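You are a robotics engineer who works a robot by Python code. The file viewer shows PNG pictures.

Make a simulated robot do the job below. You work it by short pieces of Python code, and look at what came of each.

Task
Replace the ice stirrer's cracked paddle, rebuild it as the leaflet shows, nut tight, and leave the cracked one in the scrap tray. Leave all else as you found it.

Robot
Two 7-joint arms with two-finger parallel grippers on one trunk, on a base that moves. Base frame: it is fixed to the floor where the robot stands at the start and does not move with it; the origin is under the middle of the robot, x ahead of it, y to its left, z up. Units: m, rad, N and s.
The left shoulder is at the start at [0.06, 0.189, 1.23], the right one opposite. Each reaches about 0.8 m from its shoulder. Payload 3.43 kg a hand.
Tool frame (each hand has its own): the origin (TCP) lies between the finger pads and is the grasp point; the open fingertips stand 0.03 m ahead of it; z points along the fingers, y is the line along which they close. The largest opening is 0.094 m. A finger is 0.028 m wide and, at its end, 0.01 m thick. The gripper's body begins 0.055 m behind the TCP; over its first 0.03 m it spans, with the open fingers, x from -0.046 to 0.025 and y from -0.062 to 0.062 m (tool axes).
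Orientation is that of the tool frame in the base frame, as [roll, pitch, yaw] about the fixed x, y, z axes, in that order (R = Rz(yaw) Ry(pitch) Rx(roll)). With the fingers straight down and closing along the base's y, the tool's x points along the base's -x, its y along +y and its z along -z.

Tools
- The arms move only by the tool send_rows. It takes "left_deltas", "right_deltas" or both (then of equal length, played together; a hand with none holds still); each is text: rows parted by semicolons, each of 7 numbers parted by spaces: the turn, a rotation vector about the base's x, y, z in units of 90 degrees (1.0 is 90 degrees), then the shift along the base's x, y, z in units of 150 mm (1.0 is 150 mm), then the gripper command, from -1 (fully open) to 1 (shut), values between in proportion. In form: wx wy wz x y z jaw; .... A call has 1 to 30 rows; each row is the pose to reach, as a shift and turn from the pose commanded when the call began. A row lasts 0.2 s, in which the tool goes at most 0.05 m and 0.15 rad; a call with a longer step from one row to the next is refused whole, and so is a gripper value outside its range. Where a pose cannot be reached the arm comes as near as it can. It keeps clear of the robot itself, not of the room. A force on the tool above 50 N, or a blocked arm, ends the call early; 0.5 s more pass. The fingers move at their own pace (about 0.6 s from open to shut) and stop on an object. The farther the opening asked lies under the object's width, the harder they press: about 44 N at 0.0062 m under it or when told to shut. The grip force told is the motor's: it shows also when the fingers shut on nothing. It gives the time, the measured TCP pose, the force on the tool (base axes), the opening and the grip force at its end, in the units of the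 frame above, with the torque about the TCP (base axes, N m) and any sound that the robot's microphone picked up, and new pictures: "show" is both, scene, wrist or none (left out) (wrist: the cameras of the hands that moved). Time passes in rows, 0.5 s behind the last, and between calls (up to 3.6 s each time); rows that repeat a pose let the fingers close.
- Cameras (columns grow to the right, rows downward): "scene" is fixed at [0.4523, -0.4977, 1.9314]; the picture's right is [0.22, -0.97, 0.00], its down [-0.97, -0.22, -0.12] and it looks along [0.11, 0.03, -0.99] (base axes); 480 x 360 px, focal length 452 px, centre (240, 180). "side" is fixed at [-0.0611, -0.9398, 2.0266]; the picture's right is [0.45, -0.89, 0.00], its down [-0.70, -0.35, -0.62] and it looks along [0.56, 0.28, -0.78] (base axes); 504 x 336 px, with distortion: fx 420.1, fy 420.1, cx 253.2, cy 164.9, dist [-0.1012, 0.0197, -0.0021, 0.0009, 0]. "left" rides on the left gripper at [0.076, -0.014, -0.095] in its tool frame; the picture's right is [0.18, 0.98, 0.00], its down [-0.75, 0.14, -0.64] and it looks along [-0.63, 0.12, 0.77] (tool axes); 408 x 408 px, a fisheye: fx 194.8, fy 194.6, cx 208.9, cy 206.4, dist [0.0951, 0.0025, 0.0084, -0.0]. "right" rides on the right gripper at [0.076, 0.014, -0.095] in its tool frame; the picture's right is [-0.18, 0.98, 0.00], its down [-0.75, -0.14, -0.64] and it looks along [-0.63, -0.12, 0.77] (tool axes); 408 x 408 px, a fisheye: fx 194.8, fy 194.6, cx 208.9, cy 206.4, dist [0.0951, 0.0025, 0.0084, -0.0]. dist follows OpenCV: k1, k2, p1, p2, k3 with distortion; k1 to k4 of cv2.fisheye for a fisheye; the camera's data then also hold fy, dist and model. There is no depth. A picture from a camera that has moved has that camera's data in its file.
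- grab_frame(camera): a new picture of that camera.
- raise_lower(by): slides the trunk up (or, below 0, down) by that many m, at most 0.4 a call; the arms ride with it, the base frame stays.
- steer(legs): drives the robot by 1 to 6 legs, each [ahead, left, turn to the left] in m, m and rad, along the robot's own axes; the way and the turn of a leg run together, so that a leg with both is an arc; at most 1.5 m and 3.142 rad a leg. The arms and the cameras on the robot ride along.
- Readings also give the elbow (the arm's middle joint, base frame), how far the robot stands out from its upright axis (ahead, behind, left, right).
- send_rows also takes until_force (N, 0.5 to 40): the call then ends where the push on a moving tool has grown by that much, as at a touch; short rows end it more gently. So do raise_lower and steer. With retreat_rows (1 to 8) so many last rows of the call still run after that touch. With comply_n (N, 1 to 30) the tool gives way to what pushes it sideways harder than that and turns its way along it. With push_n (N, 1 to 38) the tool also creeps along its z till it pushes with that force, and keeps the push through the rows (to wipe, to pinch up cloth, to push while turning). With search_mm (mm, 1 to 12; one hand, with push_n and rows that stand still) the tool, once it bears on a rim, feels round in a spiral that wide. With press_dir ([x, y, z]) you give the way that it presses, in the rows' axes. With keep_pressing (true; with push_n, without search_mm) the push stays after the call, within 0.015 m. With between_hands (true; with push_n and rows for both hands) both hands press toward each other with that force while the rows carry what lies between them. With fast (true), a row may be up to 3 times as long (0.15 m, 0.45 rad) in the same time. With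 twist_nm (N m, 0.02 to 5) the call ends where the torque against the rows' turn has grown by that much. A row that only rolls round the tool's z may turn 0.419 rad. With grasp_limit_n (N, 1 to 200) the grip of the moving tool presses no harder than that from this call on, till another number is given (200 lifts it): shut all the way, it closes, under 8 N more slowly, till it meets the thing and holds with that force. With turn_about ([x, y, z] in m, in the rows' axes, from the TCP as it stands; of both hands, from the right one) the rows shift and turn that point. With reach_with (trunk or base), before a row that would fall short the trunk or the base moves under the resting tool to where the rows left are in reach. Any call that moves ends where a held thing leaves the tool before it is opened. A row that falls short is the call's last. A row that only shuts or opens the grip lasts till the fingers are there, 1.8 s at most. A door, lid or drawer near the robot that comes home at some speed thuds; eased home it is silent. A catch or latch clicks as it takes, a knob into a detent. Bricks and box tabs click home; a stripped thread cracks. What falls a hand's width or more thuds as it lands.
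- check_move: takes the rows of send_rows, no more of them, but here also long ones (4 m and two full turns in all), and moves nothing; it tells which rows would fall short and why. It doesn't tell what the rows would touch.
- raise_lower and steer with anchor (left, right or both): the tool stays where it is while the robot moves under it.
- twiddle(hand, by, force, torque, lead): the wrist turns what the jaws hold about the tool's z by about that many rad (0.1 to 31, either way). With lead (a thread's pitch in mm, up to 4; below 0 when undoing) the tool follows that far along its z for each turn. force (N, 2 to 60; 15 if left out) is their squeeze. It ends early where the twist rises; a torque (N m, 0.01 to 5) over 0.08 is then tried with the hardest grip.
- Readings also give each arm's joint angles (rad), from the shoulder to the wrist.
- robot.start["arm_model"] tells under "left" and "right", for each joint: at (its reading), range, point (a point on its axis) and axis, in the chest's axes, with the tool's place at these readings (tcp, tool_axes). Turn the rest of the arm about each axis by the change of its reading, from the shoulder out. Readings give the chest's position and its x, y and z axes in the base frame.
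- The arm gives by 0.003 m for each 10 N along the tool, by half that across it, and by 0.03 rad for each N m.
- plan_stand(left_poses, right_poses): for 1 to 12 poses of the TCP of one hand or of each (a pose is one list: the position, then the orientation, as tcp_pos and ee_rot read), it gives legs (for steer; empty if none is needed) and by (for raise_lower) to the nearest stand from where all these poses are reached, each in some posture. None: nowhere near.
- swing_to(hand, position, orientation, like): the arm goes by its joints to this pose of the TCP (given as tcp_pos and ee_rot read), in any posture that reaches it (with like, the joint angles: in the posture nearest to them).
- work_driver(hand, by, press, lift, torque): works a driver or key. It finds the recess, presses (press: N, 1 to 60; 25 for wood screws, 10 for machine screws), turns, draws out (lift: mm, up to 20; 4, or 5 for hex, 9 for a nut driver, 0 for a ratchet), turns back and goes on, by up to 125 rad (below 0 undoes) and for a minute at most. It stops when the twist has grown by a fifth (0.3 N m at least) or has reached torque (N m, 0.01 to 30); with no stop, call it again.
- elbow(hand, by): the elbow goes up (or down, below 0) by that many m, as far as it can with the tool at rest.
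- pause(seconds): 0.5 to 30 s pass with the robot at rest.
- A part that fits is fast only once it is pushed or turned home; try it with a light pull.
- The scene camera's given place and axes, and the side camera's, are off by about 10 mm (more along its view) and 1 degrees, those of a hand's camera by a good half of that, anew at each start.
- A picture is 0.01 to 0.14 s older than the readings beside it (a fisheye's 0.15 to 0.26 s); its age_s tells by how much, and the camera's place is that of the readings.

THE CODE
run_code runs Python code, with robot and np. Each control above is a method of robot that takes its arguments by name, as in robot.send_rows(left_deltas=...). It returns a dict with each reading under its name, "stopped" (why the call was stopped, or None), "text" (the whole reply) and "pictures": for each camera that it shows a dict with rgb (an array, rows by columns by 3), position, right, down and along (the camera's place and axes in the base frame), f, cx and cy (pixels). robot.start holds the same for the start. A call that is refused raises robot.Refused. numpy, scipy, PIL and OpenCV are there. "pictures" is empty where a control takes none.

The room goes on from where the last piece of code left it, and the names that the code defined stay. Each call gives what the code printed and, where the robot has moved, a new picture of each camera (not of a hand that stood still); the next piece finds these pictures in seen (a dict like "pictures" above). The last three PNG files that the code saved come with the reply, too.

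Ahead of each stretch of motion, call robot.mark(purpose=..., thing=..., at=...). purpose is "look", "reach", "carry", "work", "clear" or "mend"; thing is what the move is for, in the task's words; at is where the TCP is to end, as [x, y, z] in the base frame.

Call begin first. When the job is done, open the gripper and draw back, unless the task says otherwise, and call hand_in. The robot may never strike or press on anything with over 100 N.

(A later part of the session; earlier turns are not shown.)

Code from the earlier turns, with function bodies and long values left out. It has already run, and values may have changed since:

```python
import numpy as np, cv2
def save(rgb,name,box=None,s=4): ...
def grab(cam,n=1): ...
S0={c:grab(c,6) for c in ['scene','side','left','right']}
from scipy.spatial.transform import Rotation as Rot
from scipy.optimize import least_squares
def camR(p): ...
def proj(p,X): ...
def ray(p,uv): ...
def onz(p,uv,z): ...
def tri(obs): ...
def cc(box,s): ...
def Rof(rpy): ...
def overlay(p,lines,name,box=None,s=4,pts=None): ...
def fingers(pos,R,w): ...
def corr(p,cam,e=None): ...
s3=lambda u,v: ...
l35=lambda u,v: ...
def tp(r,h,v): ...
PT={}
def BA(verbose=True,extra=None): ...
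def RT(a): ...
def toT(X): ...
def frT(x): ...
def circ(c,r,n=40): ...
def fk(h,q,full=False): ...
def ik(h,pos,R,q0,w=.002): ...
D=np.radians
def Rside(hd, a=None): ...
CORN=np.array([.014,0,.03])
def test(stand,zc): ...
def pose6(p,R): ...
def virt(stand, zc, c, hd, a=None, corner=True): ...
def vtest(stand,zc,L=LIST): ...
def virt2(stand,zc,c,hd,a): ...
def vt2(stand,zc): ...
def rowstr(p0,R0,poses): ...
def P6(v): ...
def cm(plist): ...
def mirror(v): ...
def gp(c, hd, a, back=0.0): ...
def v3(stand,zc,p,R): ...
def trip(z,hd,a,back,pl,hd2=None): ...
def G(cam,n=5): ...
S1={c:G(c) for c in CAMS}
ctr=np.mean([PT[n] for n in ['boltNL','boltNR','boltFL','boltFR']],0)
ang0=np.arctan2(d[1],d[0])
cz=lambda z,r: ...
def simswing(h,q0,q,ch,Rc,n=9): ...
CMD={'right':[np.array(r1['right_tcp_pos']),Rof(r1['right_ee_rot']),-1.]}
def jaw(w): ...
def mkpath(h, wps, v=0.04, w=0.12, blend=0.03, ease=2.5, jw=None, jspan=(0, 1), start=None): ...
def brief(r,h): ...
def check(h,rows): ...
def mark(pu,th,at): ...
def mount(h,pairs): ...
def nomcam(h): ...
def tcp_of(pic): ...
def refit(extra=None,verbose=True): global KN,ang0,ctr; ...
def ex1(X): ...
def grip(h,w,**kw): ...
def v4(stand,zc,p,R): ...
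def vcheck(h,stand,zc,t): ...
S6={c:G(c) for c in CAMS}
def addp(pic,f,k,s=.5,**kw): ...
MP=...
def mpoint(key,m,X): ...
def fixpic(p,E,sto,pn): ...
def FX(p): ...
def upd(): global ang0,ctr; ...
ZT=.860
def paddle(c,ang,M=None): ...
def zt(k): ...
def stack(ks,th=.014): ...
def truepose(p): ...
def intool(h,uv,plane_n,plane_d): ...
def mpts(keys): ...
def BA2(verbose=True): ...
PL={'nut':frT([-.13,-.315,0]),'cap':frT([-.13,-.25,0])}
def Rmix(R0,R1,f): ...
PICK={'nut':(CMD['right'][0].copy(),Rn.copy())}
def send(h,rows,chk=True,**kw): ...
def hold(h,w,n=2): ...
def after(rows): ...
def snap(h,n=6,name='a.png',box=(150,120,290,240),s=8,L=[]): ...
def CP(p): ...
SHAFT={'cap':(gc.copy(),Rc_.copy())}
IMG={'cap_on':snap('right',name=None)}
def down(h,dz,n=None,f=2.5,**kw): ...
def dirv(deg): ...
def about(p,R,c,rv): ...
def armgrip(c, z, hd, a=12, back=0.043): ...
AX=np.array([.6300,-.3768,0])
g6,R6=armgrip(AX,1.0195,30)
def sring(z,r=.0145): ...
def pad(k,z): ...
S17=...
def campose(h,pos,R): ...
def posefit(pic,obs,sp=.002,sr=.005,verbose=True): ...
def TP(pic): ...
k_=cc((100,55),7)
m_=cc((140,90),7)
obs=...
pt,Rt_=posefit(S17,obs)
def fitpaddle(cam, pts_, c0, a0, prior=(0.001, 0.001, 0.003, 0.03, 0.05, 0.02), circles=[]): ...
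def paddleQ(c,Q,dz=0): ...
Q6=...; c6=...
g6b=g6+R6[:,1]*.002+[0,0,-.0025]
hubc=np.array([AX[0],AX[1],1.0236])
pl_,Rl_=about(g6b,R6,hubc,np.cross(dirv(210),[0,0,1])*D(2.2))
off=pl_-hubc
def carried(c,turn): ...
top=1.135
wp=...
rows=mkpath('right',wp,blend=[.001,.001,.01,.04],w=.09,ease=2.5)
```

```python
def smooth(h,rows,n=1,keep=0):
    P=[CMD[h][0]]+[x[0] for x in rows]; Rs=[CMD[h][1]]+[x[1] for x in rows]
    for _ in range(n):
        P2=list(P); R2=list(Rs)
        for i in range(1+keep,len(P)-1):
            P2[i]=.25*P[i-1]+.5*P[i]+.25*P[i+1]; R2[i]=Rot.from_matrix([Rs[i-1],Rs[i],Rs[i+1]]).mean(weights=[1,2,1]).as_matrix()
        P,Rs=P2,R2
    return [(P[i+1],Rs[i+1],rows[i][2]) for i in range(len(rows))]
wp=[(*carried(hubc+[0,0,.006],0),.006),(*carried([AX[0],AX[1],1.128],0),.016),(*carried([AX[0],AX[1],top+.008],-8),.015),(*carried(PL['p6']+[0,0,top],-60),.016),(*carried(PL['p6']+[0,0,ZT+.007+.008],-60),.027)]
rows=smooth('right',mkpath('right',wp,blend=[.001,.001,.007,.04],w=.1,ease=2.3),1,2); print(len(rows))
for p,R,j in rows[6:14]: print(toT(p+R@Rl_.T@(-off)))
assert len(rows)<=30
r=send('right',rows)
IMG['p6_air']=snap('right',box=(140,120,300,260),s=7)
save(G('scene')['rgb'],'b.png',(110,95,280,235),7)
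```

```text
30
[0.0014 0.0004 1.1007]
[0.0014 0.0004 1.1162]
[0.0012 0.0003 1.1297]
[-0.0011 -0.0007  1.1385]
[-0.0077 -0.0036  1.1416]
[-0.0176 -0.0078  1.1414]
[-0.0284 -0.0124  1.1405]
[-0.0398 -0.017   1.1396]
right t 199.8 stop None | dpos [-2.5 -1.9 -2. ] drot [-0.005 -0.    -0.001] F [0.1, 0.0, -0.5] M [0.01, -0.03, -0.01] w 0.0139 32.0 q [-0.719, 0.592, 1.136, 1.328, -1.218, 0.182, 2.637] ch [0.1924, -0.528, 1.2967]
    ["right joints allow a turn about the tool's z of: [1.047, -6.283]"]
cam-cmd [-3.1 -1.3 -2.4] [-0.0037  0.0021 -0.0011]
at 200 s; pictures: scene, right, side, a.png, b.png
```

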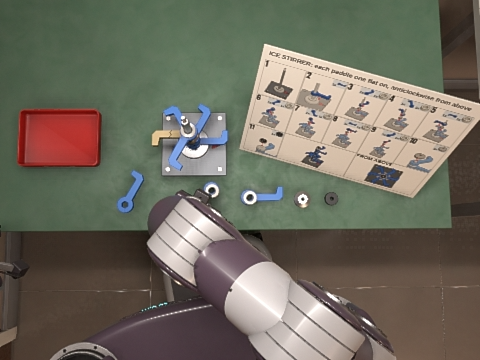

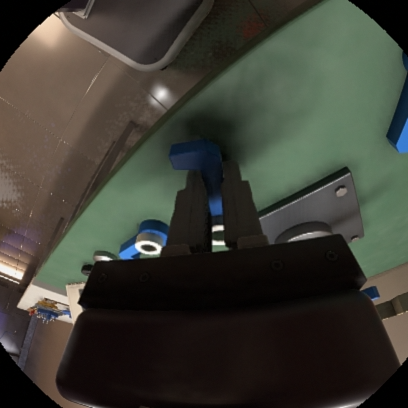

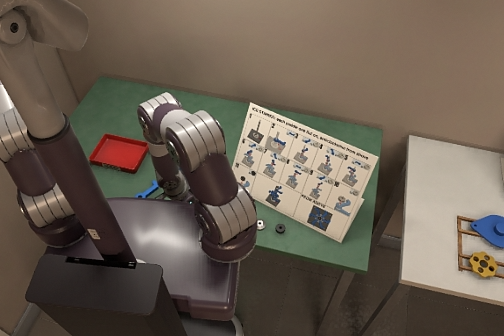

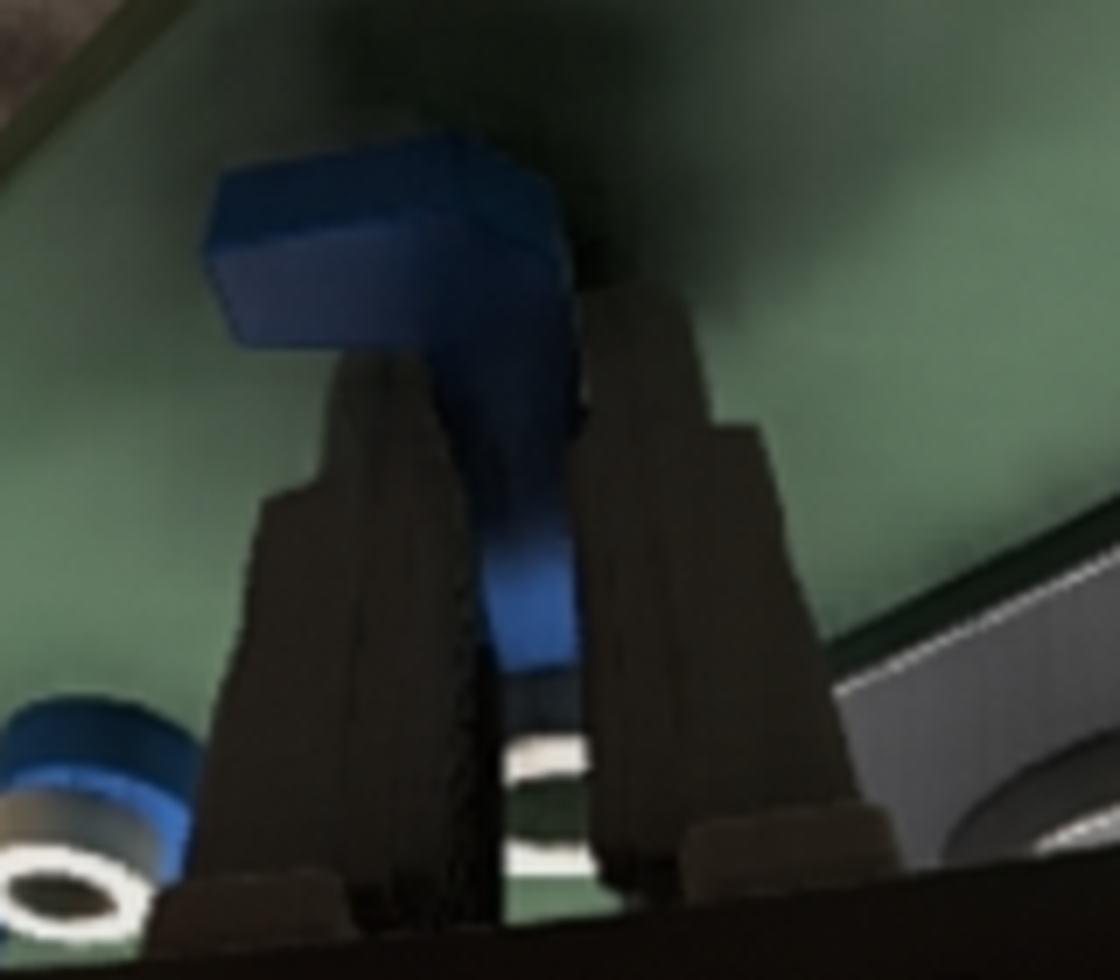

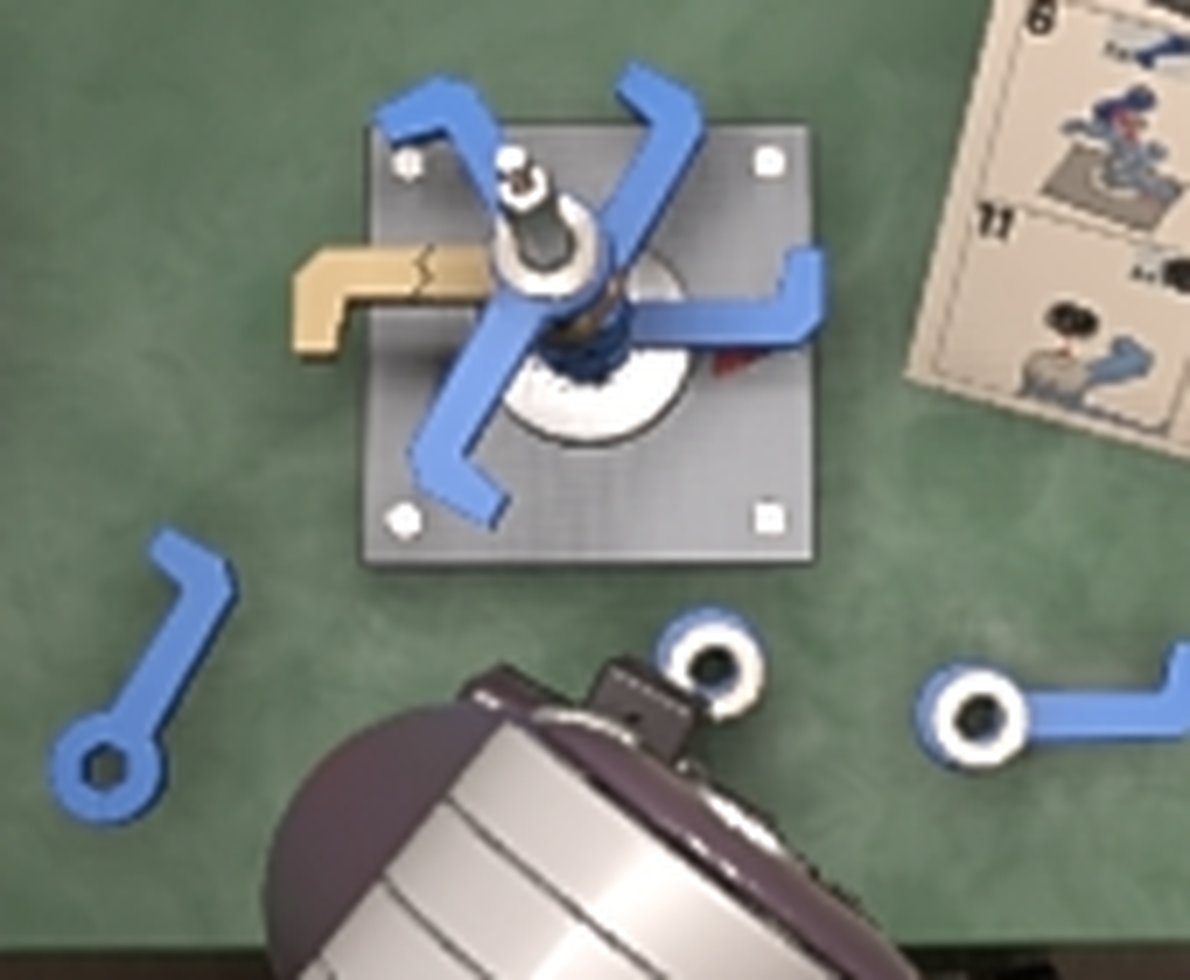

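```python
r=down('right',.012,f=3.5)
PICK['p6']=(CMD['right'][0].copy(),CMD['right'][1].copy()); print('hub bottom at',CMD['right'][0][2]-off[2]-.007)
assert r['stopped']
IMG['p6_touch']=snap('right',name=None)
mark('clear','sixth paddle and its spacer',CMD['right'][0]+[0,0,.05])
r=send('right',[(CMD['right'][0],CMD['right'][1],jaw(w)) for w in (.018,.034)],chk=False)
IMG['p6_tab']=snap('right',name='b.png',box=(140,120,300,260),s=7)
AX=np.array([.6300,-.3763,0])
g5,R5=armgrip(AX,.9915,-30,15)
p0,R0,_=CMD['right']
mark('reach','fifth paddle and its spacer',g5)
rows=mkpath('right',[(p0+[0,0,.05],R0,.025),(np.r_[p0[:2],1.07],R5),(g5+[0,0,.06]-.008*dirv(-30),R5,.03),(g5,R5,.018)],blend=[.02,.05,.025]); print(len(rows))
for p,R,j in rows[5:]:
    tips=np.array([toT(p+R@[x,y,.03]) for x in(-.014,.014) for y in(-.027,.027)]); box=toT(p+R@[-.046,0,-.055])
    print(toT(p),'tip minz %.3f'%tips[:,2].min(),'box r %.3f z %.3f'%(np.hypot(*box[:2]),box[2]))
print(check('right',rows))
```

```text
right t 201.7 stop stopped in row 6 (right hand): the force on the tool changed by as much as was asked; the commanded pose now lies on the row's line, as far along as the tool got | dpos [-0.5 -1.2  0.5] drot [-0.005 -0.    -0.001] F [-0.9, -0.5, -0.8] M [-0.01, 0.0, 0.0] w 0.0139 32.3 q [-0.717, 0.621, 1.147, 1.288, -1.22, 0.182, 2.635] ch [0.1923, -0.528, 1.2966]
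    ["right joints allow a turn about the tool's z of: [1.047, -6.283]", "stopped in row 6 (right hand): the force on the tool changed by as much as was asked; the commanded pose now lies on the row's line, as far along as the tool got"]
STOPPED at [ 0.4863 -0.4225  0.892 ] off line 0.0017979003366432596
hub bottom at 0.857425583103325
cam-cmd [-2.4 -1.  -0.5] [-0.0048  0.0009 -0.0012]
right t 202.8 stop None | dpos [-0.5 -1.4  0.6] drot [-0.008 -0.001 -0.002] F [-0.9, -0.4, 0.0] M [-0.03, -0.01, 0.03] w 0.0337 0.0 q [-0.717, 0.628, 1.136, 1.293, -1.213, 0.183, 2.63] ch [0.1922, -0.5281, 1.2967]
    ['left_mean force: [0.05, -0.08, -0.38]', 'right_mean force: [-0.18, 0.08, 0.18]', "right joints allow a turn about the tool's z of: [1.047, -6.283]"]
cam-cmd [-1.2 -1.2  0.2] [-0.0087  0.0019 -0.0015]
14
[-0.1439 -0.012   1.0481] tip minz 1.016 box r 0.120 z 1.113
[-0.1231 -0.0027  1.0706] tip minz 1.038 box r 0.099 z 1.136
[-0.097   0.009   1.0773] tip minz 1.045 box r 0.071 z 1.142
[-0.0703  0.0209  1.0811] tip minz 1.048 box r 0.045 z 1.146
[-0.0502  0.0285  1.0719] tip minz 1.039 box r 0.028 z 1.137
[-0.046   0.0283  1.0548] tip minz 1.022 box r 0.024 z 1.120
[-0.0441  0.0272  1.0381] tip minz 1.006 box r 0.022 z 1.103
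[-0.0429  0.0265  1.0276] tip minz 0.995 box r 0.020 z 1.093
[-0.0425  0.0262  1.0241] tip minz 0.992 box r 0.020 z 1.089
True
at 203 s; pictures: scene, right, side, b.png
```

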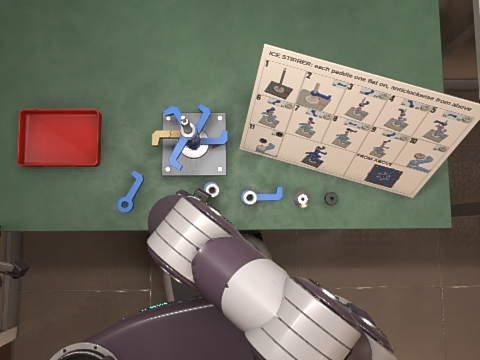

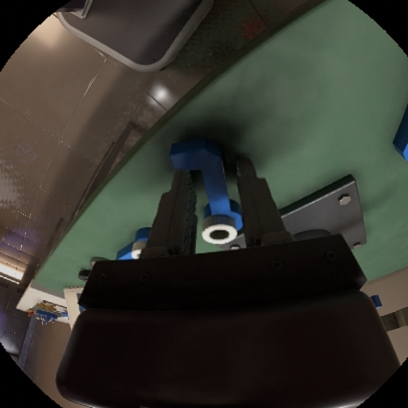

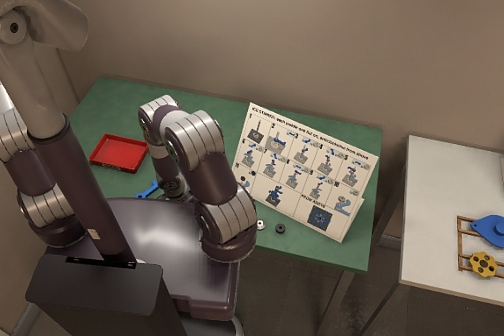

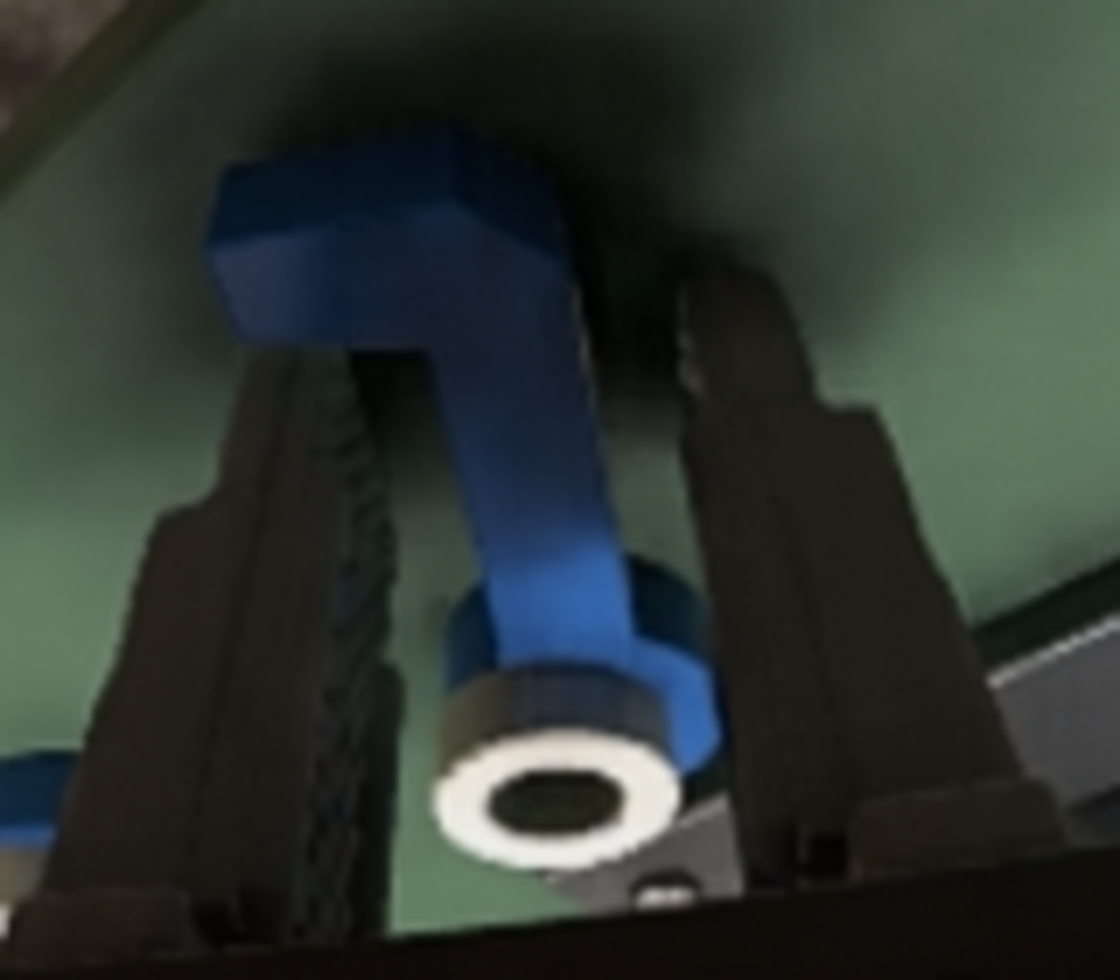

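```python
r=send('right',rows)
S18=snap('right',name=None)
overlay(CP(S18),pad(5,1.005)+fingers(g5,R5,.034),'a.png',(120,55,310,260),6,pts=mpts([(k,n) for k in(4,3,1) for n in 'ABCDE']+['boltNR','boltNL','boltFR','boltFL','cornNR','cornNL','cornFL','leafBL']))
```

```text
right t 205.9 stop None | dpos [-1.3 -1.6  1.1] drot [-0.006  0.004 -0.003] F [0.1, -0.5, -0.2] M [-0.01, -0.04, 0.01] w 0.0337 0.1 q [-0.614, 0.684, 0.45, 1.607, -0.663, 0.417, 1.934] ch [0.192, -0.5285, 1.3013]
    ["right joints allow a turn about the tool's z of: [1.222, -5.061]"]
cam-cmd [-1.2 -1.4  1.1] [-0.0059  0.0019 -0.0012]
at 206 s; pictures: scene, right, side, a.png
```

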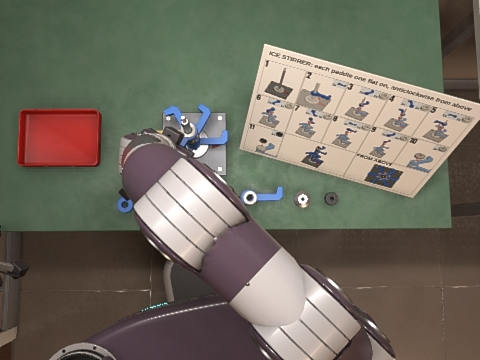

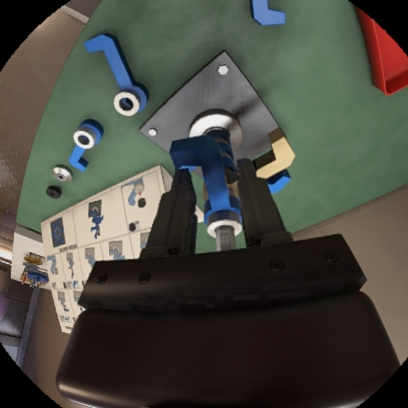

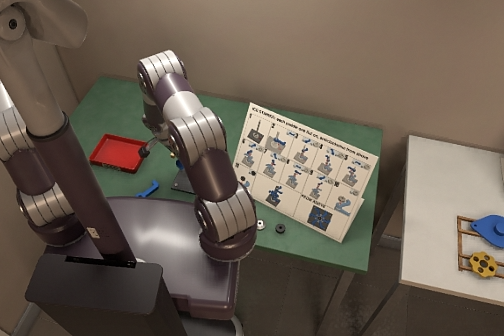

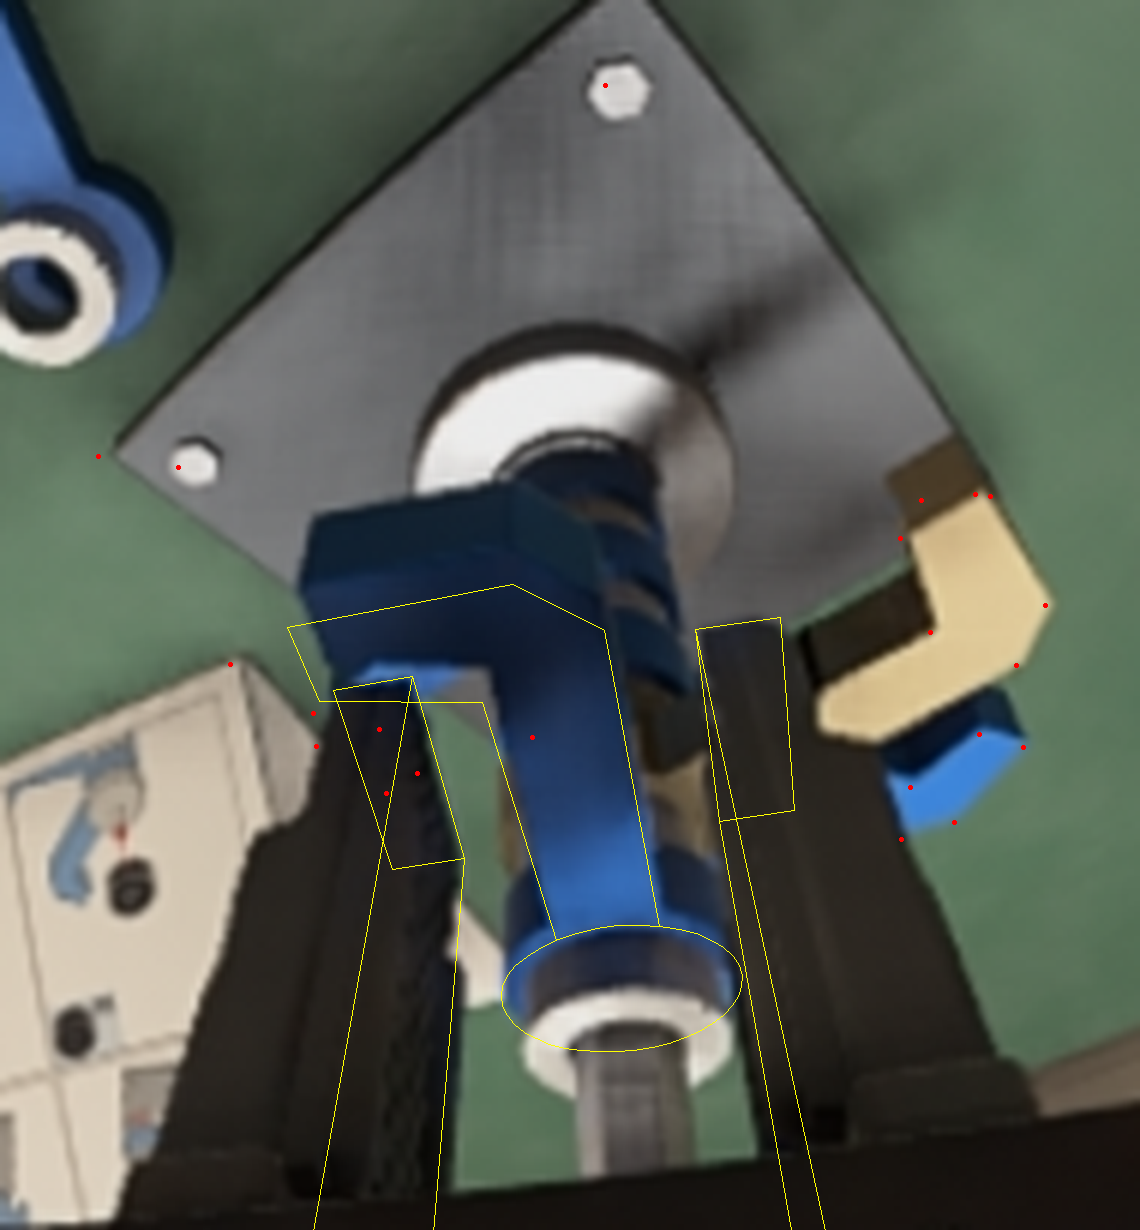

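```python
n_=cc((120,55),6)
obs=[('boltNL',n_(619,92)),('boltNR',n_(194,464)),('cornNR',n_(114,455)),('leafBL',n_(240,656)),('leaf11nut',n_(130,886)),
 ((4,'A'),n_(936,627)),((4,'B'),n_(907,533)),((4,'C'),n_(984,490)),((4,'D'),n_(1054,603)),((4,'E'),n_(1023,660)),
 ((3,'A'),n_(912,776)),((3,'B'),n_(983,724)),((3,'C'),n_(1028,739)),((3,'D'),n_(958,812))]
pt,Rt_=posefit(S18,obs)
c5,Q5=fitpaddle(TP(S18),[('A',n_(490,668)),('B',n_(331,669)),('C',n_(299,591)),('D',n_(517,549)),('E',n_(606,594)),((.0165,-.007,0),n_(661,915)),((.0165,.007,0),n_(556,930))],ctr+[0,0,1.005],ang0+D(150),prior=(.0007,.0007,.003,.03,.08,.02),circles=[(.018,0,[np.array(n_(504,990))])])
overlay(TP(S18),paddleQ(c5,Q5)+[(x,'cyan') for x in paddleQ(c5,Q5,-.014)]+[(cz(c5[2]+.012,.0145),'lime')],'a.png',(140,120,300,260),7)
print('hub in tool',Rt_.T@(c5-pt),'dir',Rt_.T@Q5[:,0],'corner z',(pt+Rt_@CORN)[2],'arm bottom',(c5+Q5@[.057,0,-.014])[2])
```

```text
pose-cmd mm [-3.1 -1.4  3.7] +- [0.6 0.3 0.5] rot [-0.0006 -0.0033  0.0019] rms px 0.33
hub [ 0.6279 -0.3776  1.0076] +- [0.4 0.3 0.4] yaw,droop,roll deg [-0.1  4.6  0.8] +- [0.2 0.5 0.7] rms 0.28
hub in tool [-0.0446  0.0003  0.033 ] dir [ 0.983   0.0028 -0.1835] corner z 0.9951392457097764 arm bottom 0.989063724373001
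at 206 s; pictures: a.png
```

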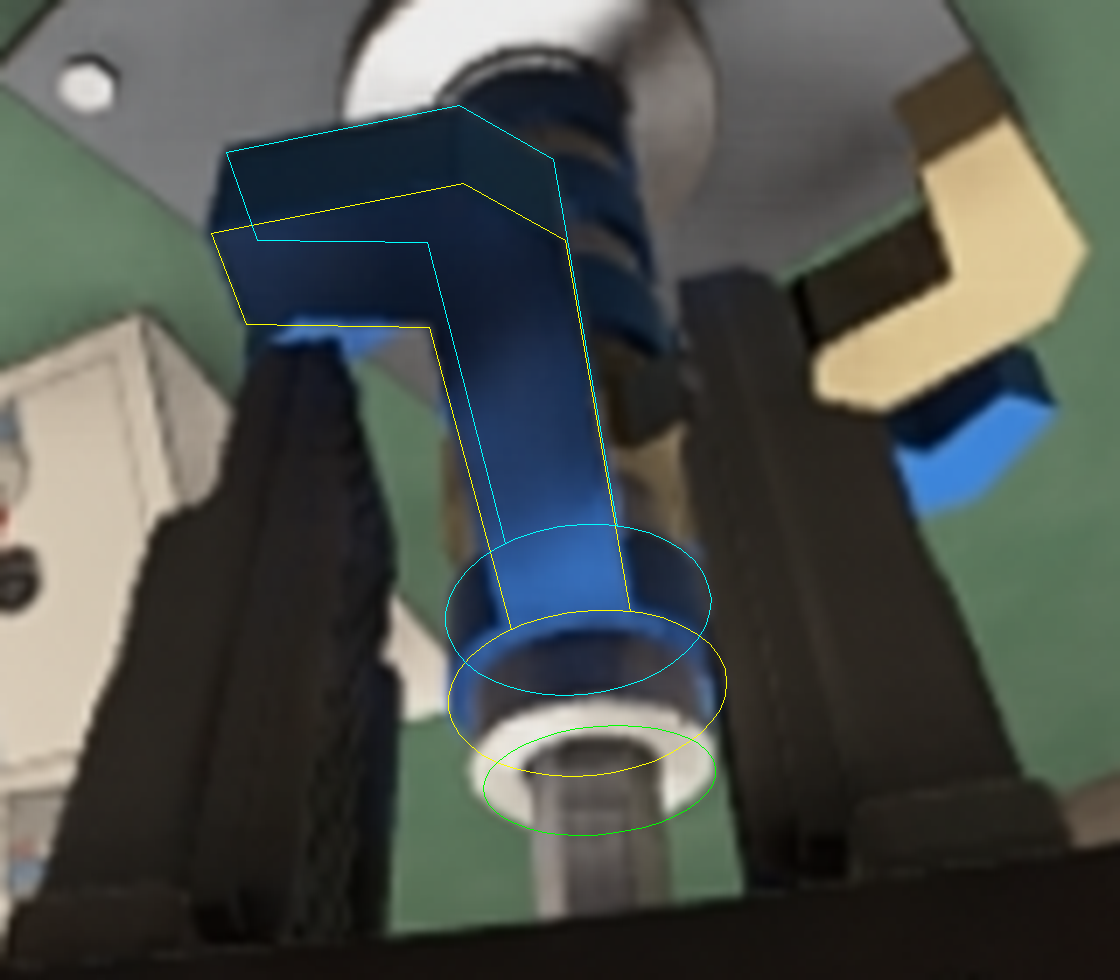

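```python
g5b=g5+R5[:,1]*.0003+[0,0,-.0035]
mark('carry','fifth paddle and its spacer',armgrip(PL['p5'],ZT+.003,-30)[0])
r=send('right',[(g5b,R5,jaw(.026)),(g5b,R5,jaw(.018)),(g5b,R5,jaw(.009)),(g5b,R5,jaw(.007)),(g5b,R5,jaw(.007))],chk=False)
IMG['p5_on']=snap('right',name='b.png',box=(140,120,300,260),s=7)
SHAFT['p5']=(g5b.copy(),R5.copy())
hubc=g5+R5@[-.0446,.0003,.033]-[0,0,.007]; print(hubc)
pl_,Rl_=about(g5b,R5,hubc,np.cross(dirv(150),[0,0,1])*D(4.2)); off=pl_-hubc
wp=[(*carried(hubc+[0,0,.008],0),.005),(*carried([hubc[0],hubc[1],1.128],0),.017),(*carried([hubc[0],hubc[1],top+.008],0),.015),(*carried(PL['p5']+[0,0,top],0),.018),(*carried(PL['p5']+[0,0,ZT+.007+.007],0),.027)]
rows=smooth('right',mkpath('right',wp,blend=[.001,.001,.007,.04],w=.05,ease=2.3),1,3); print(len(rows))
ok=check('right',rows)
if ok and len(rows)<=30 and r['right_gripper_width']>.012 and np.abs(r['right_mean force']).max()<4:
    r=send('right',rows)
    IMG['p5_air']=snap('right',box=(140,120,300,260),s=7)
    save(G('scene')['rgb'],'c.png',(110,95,280,235),7)
```

```text
right t 207.4 stop None | dpos [-2.6 -0.6  1.8] drot [-0.006  0.004 -0.001] F [-4.2, 0.1, -0.3] M [0.0, 0.07, -0.05] w 0.0139 34.4 q [-0.614, 0.693, 0.457, 1.599, -0.672, 0.414, 1.943] ch [0.1904, -0.5279, 1.3014]
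    ['left_mean force: [-0.05, -0.08, -0.12]', 'right_mean force: [-1.88, 1.01, 0.11]', "right joints allow a turn about the tool's z of: [1.222, -5.061]"]
cam-cmd [-1.2 -0.6  0.5] [-0.0053  0.0013  0.0005]
[ 0.6309 -0.3763  0.9968]
29
right t 213.7 stop None | dpos [-2.1 -2.6  0.3] drot [-0.004  0.003  0.003] F [0.0, 0.7, 0.7] M [0.01, 0.0, 0.02] w 0.0137 33.1 q [-0.873, 0.892, 0.7, 1.361, -0.777, 0.267, 2.335] ch [0.1906, -0.5277, 1.3014]
    ["right joints allow a turn about the tool's z of: [1.047, -5.76]"]
cam-cmd [-1.5 -1.7 -0.8] [-0.0045  0.0027  0.0014]
at 214 s; pictures: scene, right, side, b.png, a.png, c.png
```

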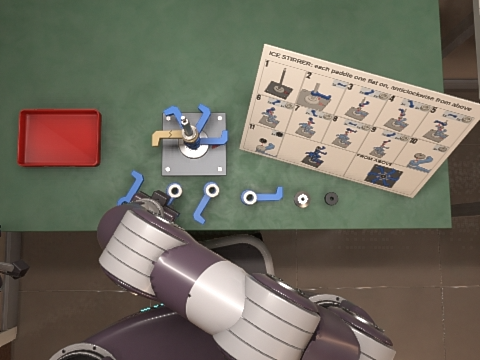

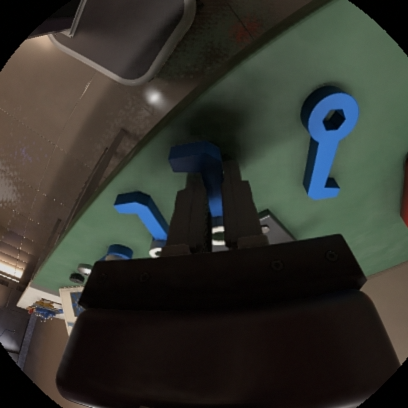

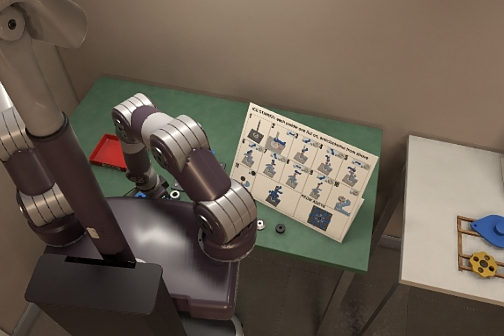

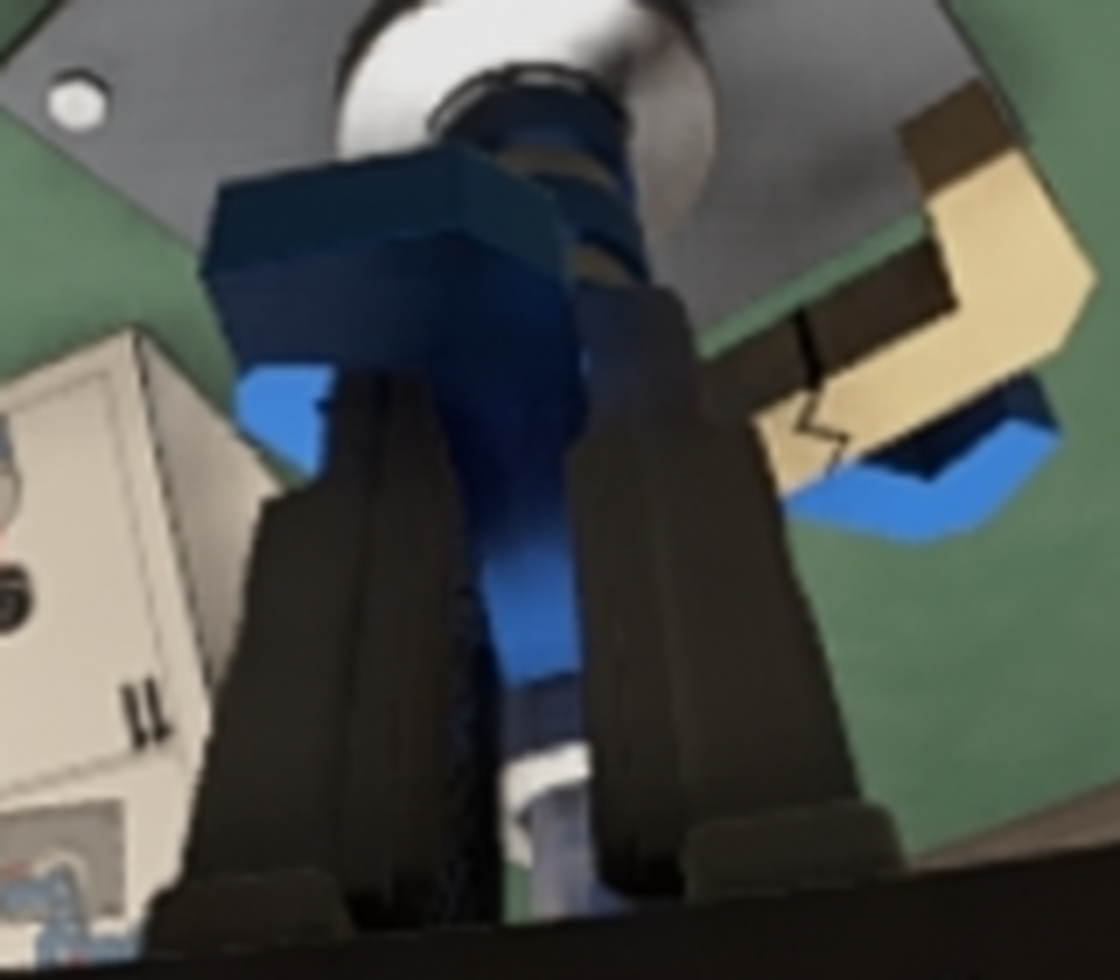

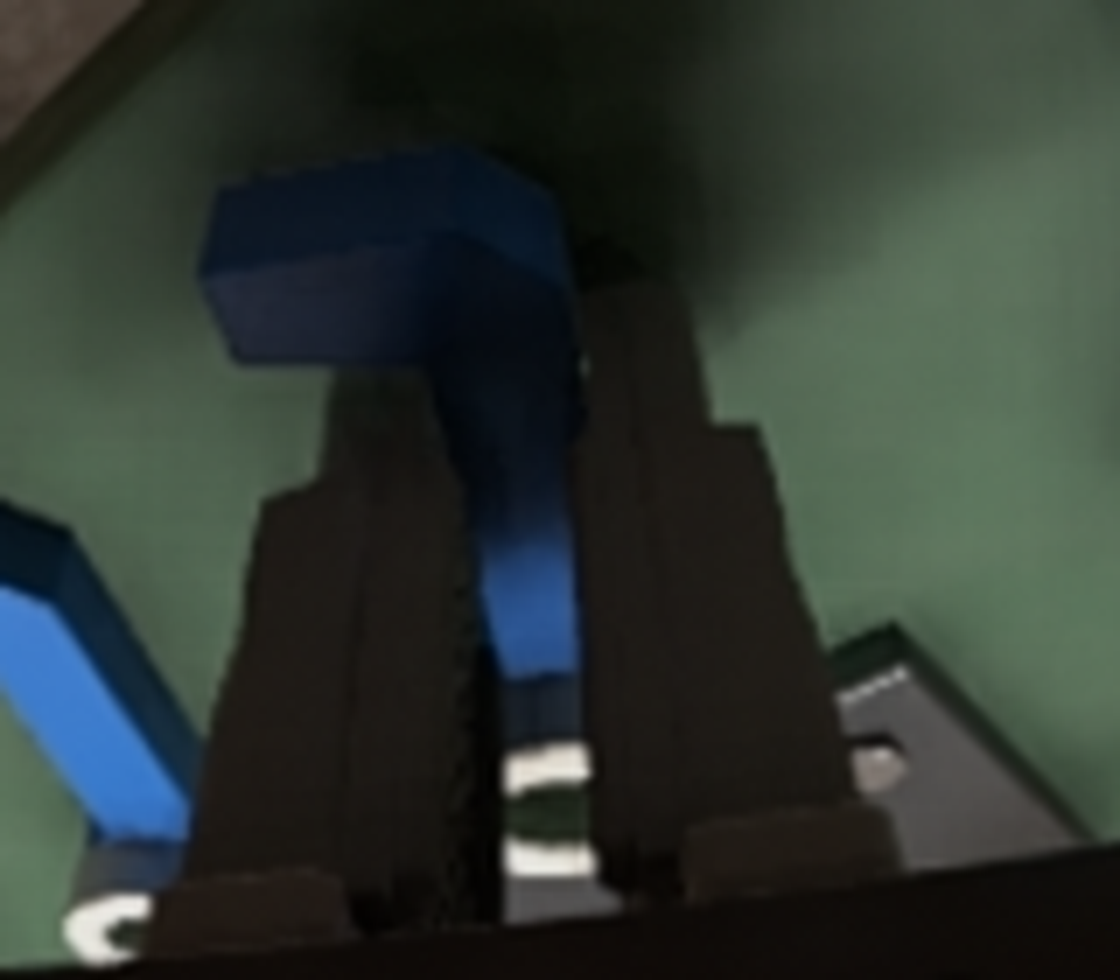

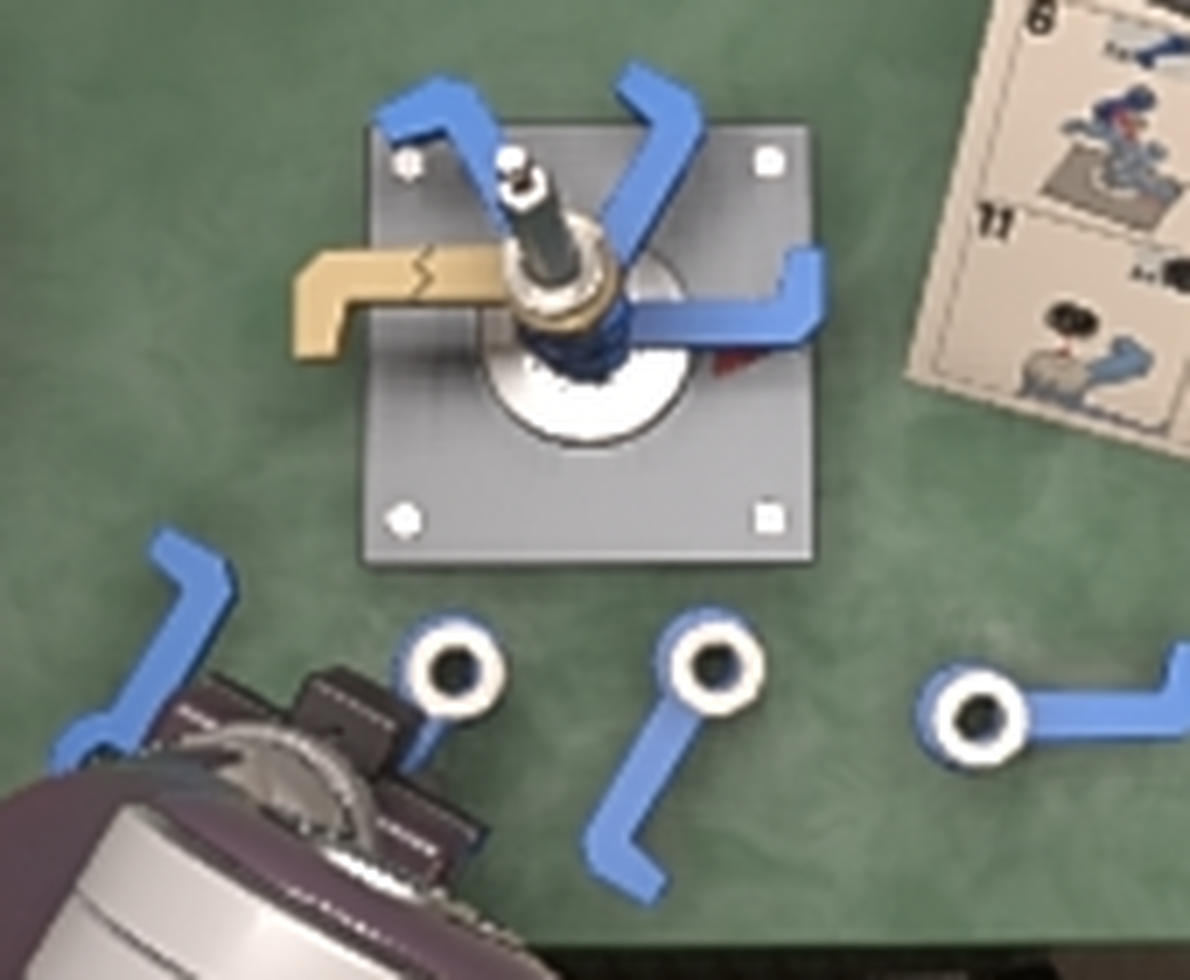

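```python
r=down('right',.012,f=3.5)
PICK['p5']=(CMD['right'][0].copy(),CMD['right'][1].copy()); print('hub bottom at',CMD['right'][0][2]-off[2]-.007)
assert r['stopped']
IMG['p5_touch']=snap('right',name=None)
mark('clear','fifth paddle and its spacer',CMD['right'][0]+[0,0,.05])
r=send('right',[(CMD['right'][0],CMD['right'][1],jaw(w)) for w in (.018,.034)],chk=False)
IMG['p5_tab']=snap('right',name='b.png',box=(140,120,300,260),s=7)
def hubgrip(c,z,hd,a=45,back=0.):
    R=Rside(ang0+D(hd),D(a)); return np.array([c[0],c[1],z])-back*dirv(hd)-R@CORN,R
# tray rim
cs,cl,cl2=FX(S0['scene']),FX(S1['left']),FX(S6['left'])
for nm,o in [('FL',[(cs,s3(62,332)),(cl,cc((235,70),7)(648,580)),(cl2,(480/4,372/4))]),('NL',[(cs,s3(57,494)),(cl,cc((235,70),7)(755,155)),(cl2,(630/4,245/4))]),('FR',[(cs,s3(297,331)),(cl,cc((235,70),7)(80,572)),(cl2,(97/4,190/4))])]:
    X,e=tri(o); print(nm,toT(X),e)
g4,R4=hubgrip(AX,.9685,68,44,.001)
p0,R0,_=CMD['right']
pre4=hubgrip(AX,.985,68,44,.045)
rows=mkpath('right',[(p0+[0,0,.06],R0,.03),(frT([-.135,.03,1.04]),Rside(ang0+D(20),D(3))),(frT([-.09,-.08,1.05]),Rside(ang0+D(65),D(22))),pre4,(g4,R4,.014)],blend=[.025,.05,.04,.015],w=.14,jw=jaw(.056),jspan=(.2,.7)); print(len(rows))
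ahead=[hubgrip(AX,1.135,68,48),hubgrip(frT([-.01,.12,0]),1.135,72,48),hubgrip(frT([0,.27,0]),1.0,78,48),hubgrip(frT([0,.27,0]),.866,78,48)]
print(check('right',rows[1::2]+[rows[-1]]+[(p,R,-1) for p,R in ahead]))
def handpts(p,R,w=.056):
    L=[[x,s*y,z] for s in(-1,1) for x in(-.014,.014) for y in(w/2,w/2+.012) for z in(.03,0,-.03)]+[[x,y,z] for x in(-.025,.025) for y in(-.062,0,.062) for z in(-.055,-.085,-.11)]+[[-.046,y,z] for y in(-.02,0,.02) for z in(-.055,-.085)]
    L+=[[x,y,z] for x,z in((.066,-.104),(.0865,-.086),(.104,-.108)) for y in(-.032,0,.032)]+[[.05*np.cos(t),.05*np.sin(t),z] for t in np.arange(0,6.28,.785) for z in(-.13,-.17,-.21,-.25)]
    return np.array(L)@R.T+p
def obst(ks):
    O=[[0,0,z] for z in np.arange(.87,1.115,.005)]
    for k in ks:
        for rr,yy in [(x,0) for x in np.arange(.01,.075,.007)]+[(.072,.01),(.072,.02)]: O.append(RT(D(-90+60*(k-1)))@[rr,yy,0]+[0,0,zt(k)-.007])
    for t in np.linspace(0,1,20):
        for s in np.linspace(0,.5,12): O.append(toT((1-t)*PT['leafBL']+t*PT['leafTL']+s*(PT['leafBR']-PT['leafBL'])))
    return np.array(O)
from scipy.spatial import cKDTree
def clear(rows,ks,w=.056):
    T=cKDTree(obst(ks)); out=[]
    for p,R,j in rows:
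        H=toT(handpts(p,R,w)); d,i=T.query(H); out.append(int(d.min()*1000))
    return out
print(clear(rows,[1,2,3]))
```

```text
right t 215.6 stop stopped in row 6 (right hand): the force on the tool changed by as much as was asked; the commanded pose now lies on the row's line, as far along as the tool got | dpos [-1.8 -2.   0.2] drot [-0.007  0.005 -0.   ] F [-0.3, -0.5, -0.8] M [0.0, -0.02, -0.01] w 0.0137 33.3 q [-0.871, 0.918, 0.71, 1.33, -0.787, 0.265, 2.344] ch [0.1906, -0.5276, 1.3014]
    ["right joints allow a turn about the tool's z of: [1.047, -5.76]", "stopped in row 6 (right hand): the force on the tool changed by as much as was asked; the commanded pose now lies on the row's line, as far along as the tool got"]
STOPPED at [ 0.4664 -0.3409  0.8914] off line 0.002431654775707203
hub bottom at 0.856864528214797
cam-cmd [-0.6 -2.2 -0.2] [-0.0061  0.005   0.0024]
right t 216.5 stop None | dpos [-2.3 -1.9  0.6] drot [-0.009  0.006 -0.001] F [0.0, -0.6, 0.6] M [-0.01, -0.03, 0.04] w 0.0337 0.1 q [-0.873, 0.922, 0.702, 1.335, -0.777, 0.267, 2.335] ch [0.1905, -0.5277, 1.3014]
    ['left_mean force: [-0.12, -0.38, -0.13]', 'right_mean force: [0.02, -0.15, 0.0]', "right joints allow a turn about the tool's z of: [1.047, -5.76]"]
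cam-cmd [-0.7 -2.2  1.4] [-0.0092  0.0052  0.0027]
FL [0.076  0.3966 0.8835] [array([-0.3, -0. ]), array([0.4, 0.2]), array([-0.4, -0.7])]
NL [-0.0485  0.3947  0.8858] [array([-0.6, -0.4]), array([ 0.7, -0.2]), array([-0.8, -1.5])]
FR [0.0776 0.2211 0.8818] [array([-1.4, -0.5]), array([-0.4,  0.1]), array([-1. , -1.5])]
23
True
[130, 130, 129, 126, 120, 112, 105, 98, 91, 85, 79, 76, 75, 79, 77, 70, 54, 38, 31, 27, 26, 18, 15]
at 217 s; pictures: scene, right, side, b.png
```

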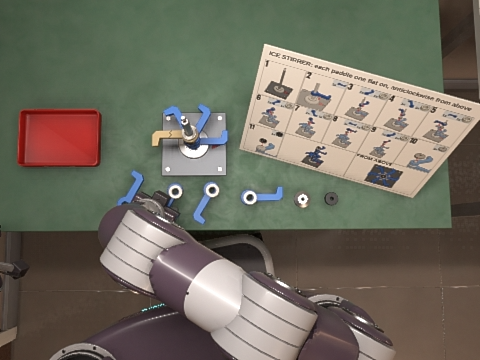

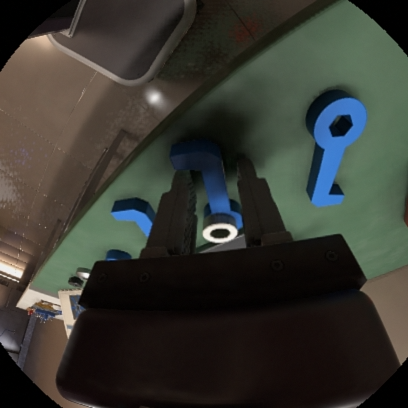

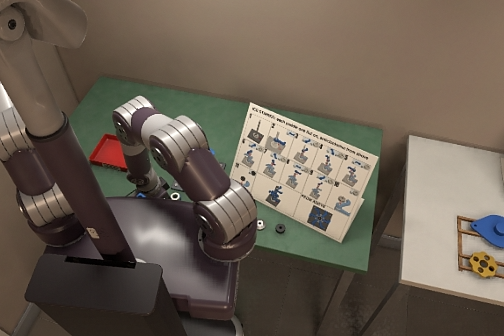

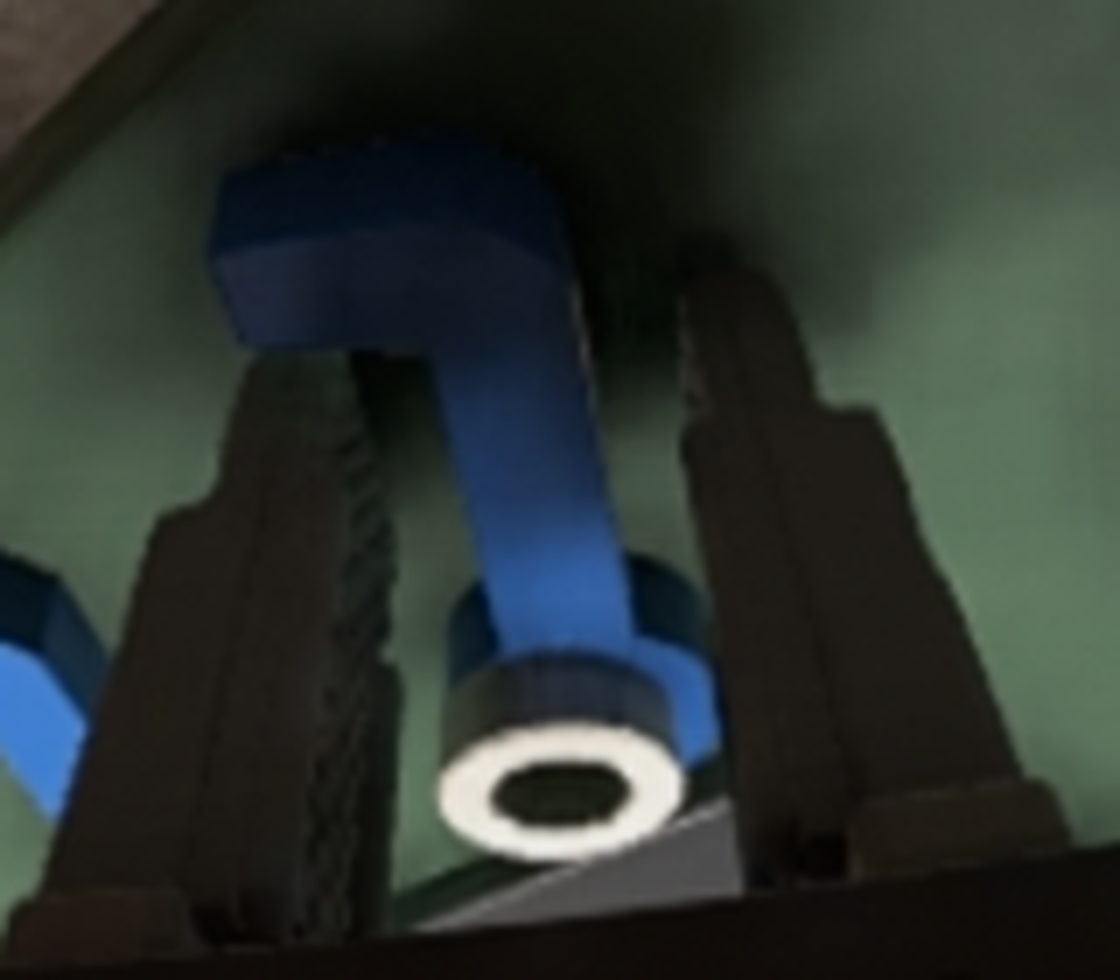

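```python
mark('reach','cracked paddle',g4)
r=send('right',smooth('right',rows))
S19=snap('right',name=None)
overlay(CP(S19),pad(4,.980)+[(x,'cyan') for x in pad(4,.966)]+[(sring(.992),'lime')]+fingers(g4,R4,.056),'a.png',(140,60,300,260),7,pts=mpts([(k,n) for k in(3,2,1) for n in 'ABCDE']+['boltNR','boltNL','boltFR','boltFL','cornNR','cornNL','cornFL']))
```

```text
right t 221.8 stop None | dpos [-2.1 -1.8  1.6] drot [-0.007  0.002 -0.005] F [0.0, -0.5, 1.1] M [0.0, 0.0, 0.01] w 0.0558 0.0 q [-0.098, 0.719, 0.654, 1.7, -0.96, -0.723, 0.08] ch [0.193, -0.5295, 1.2996]
    ["right joints allow a turn about the tool's z of: [2.967, -3.665]"]
cam-cmd [-1.7 -1.9  1.5] [-0.0055  0.0022 -0.0049]
at 222 s; pictures: scene, right, side, a.png
```

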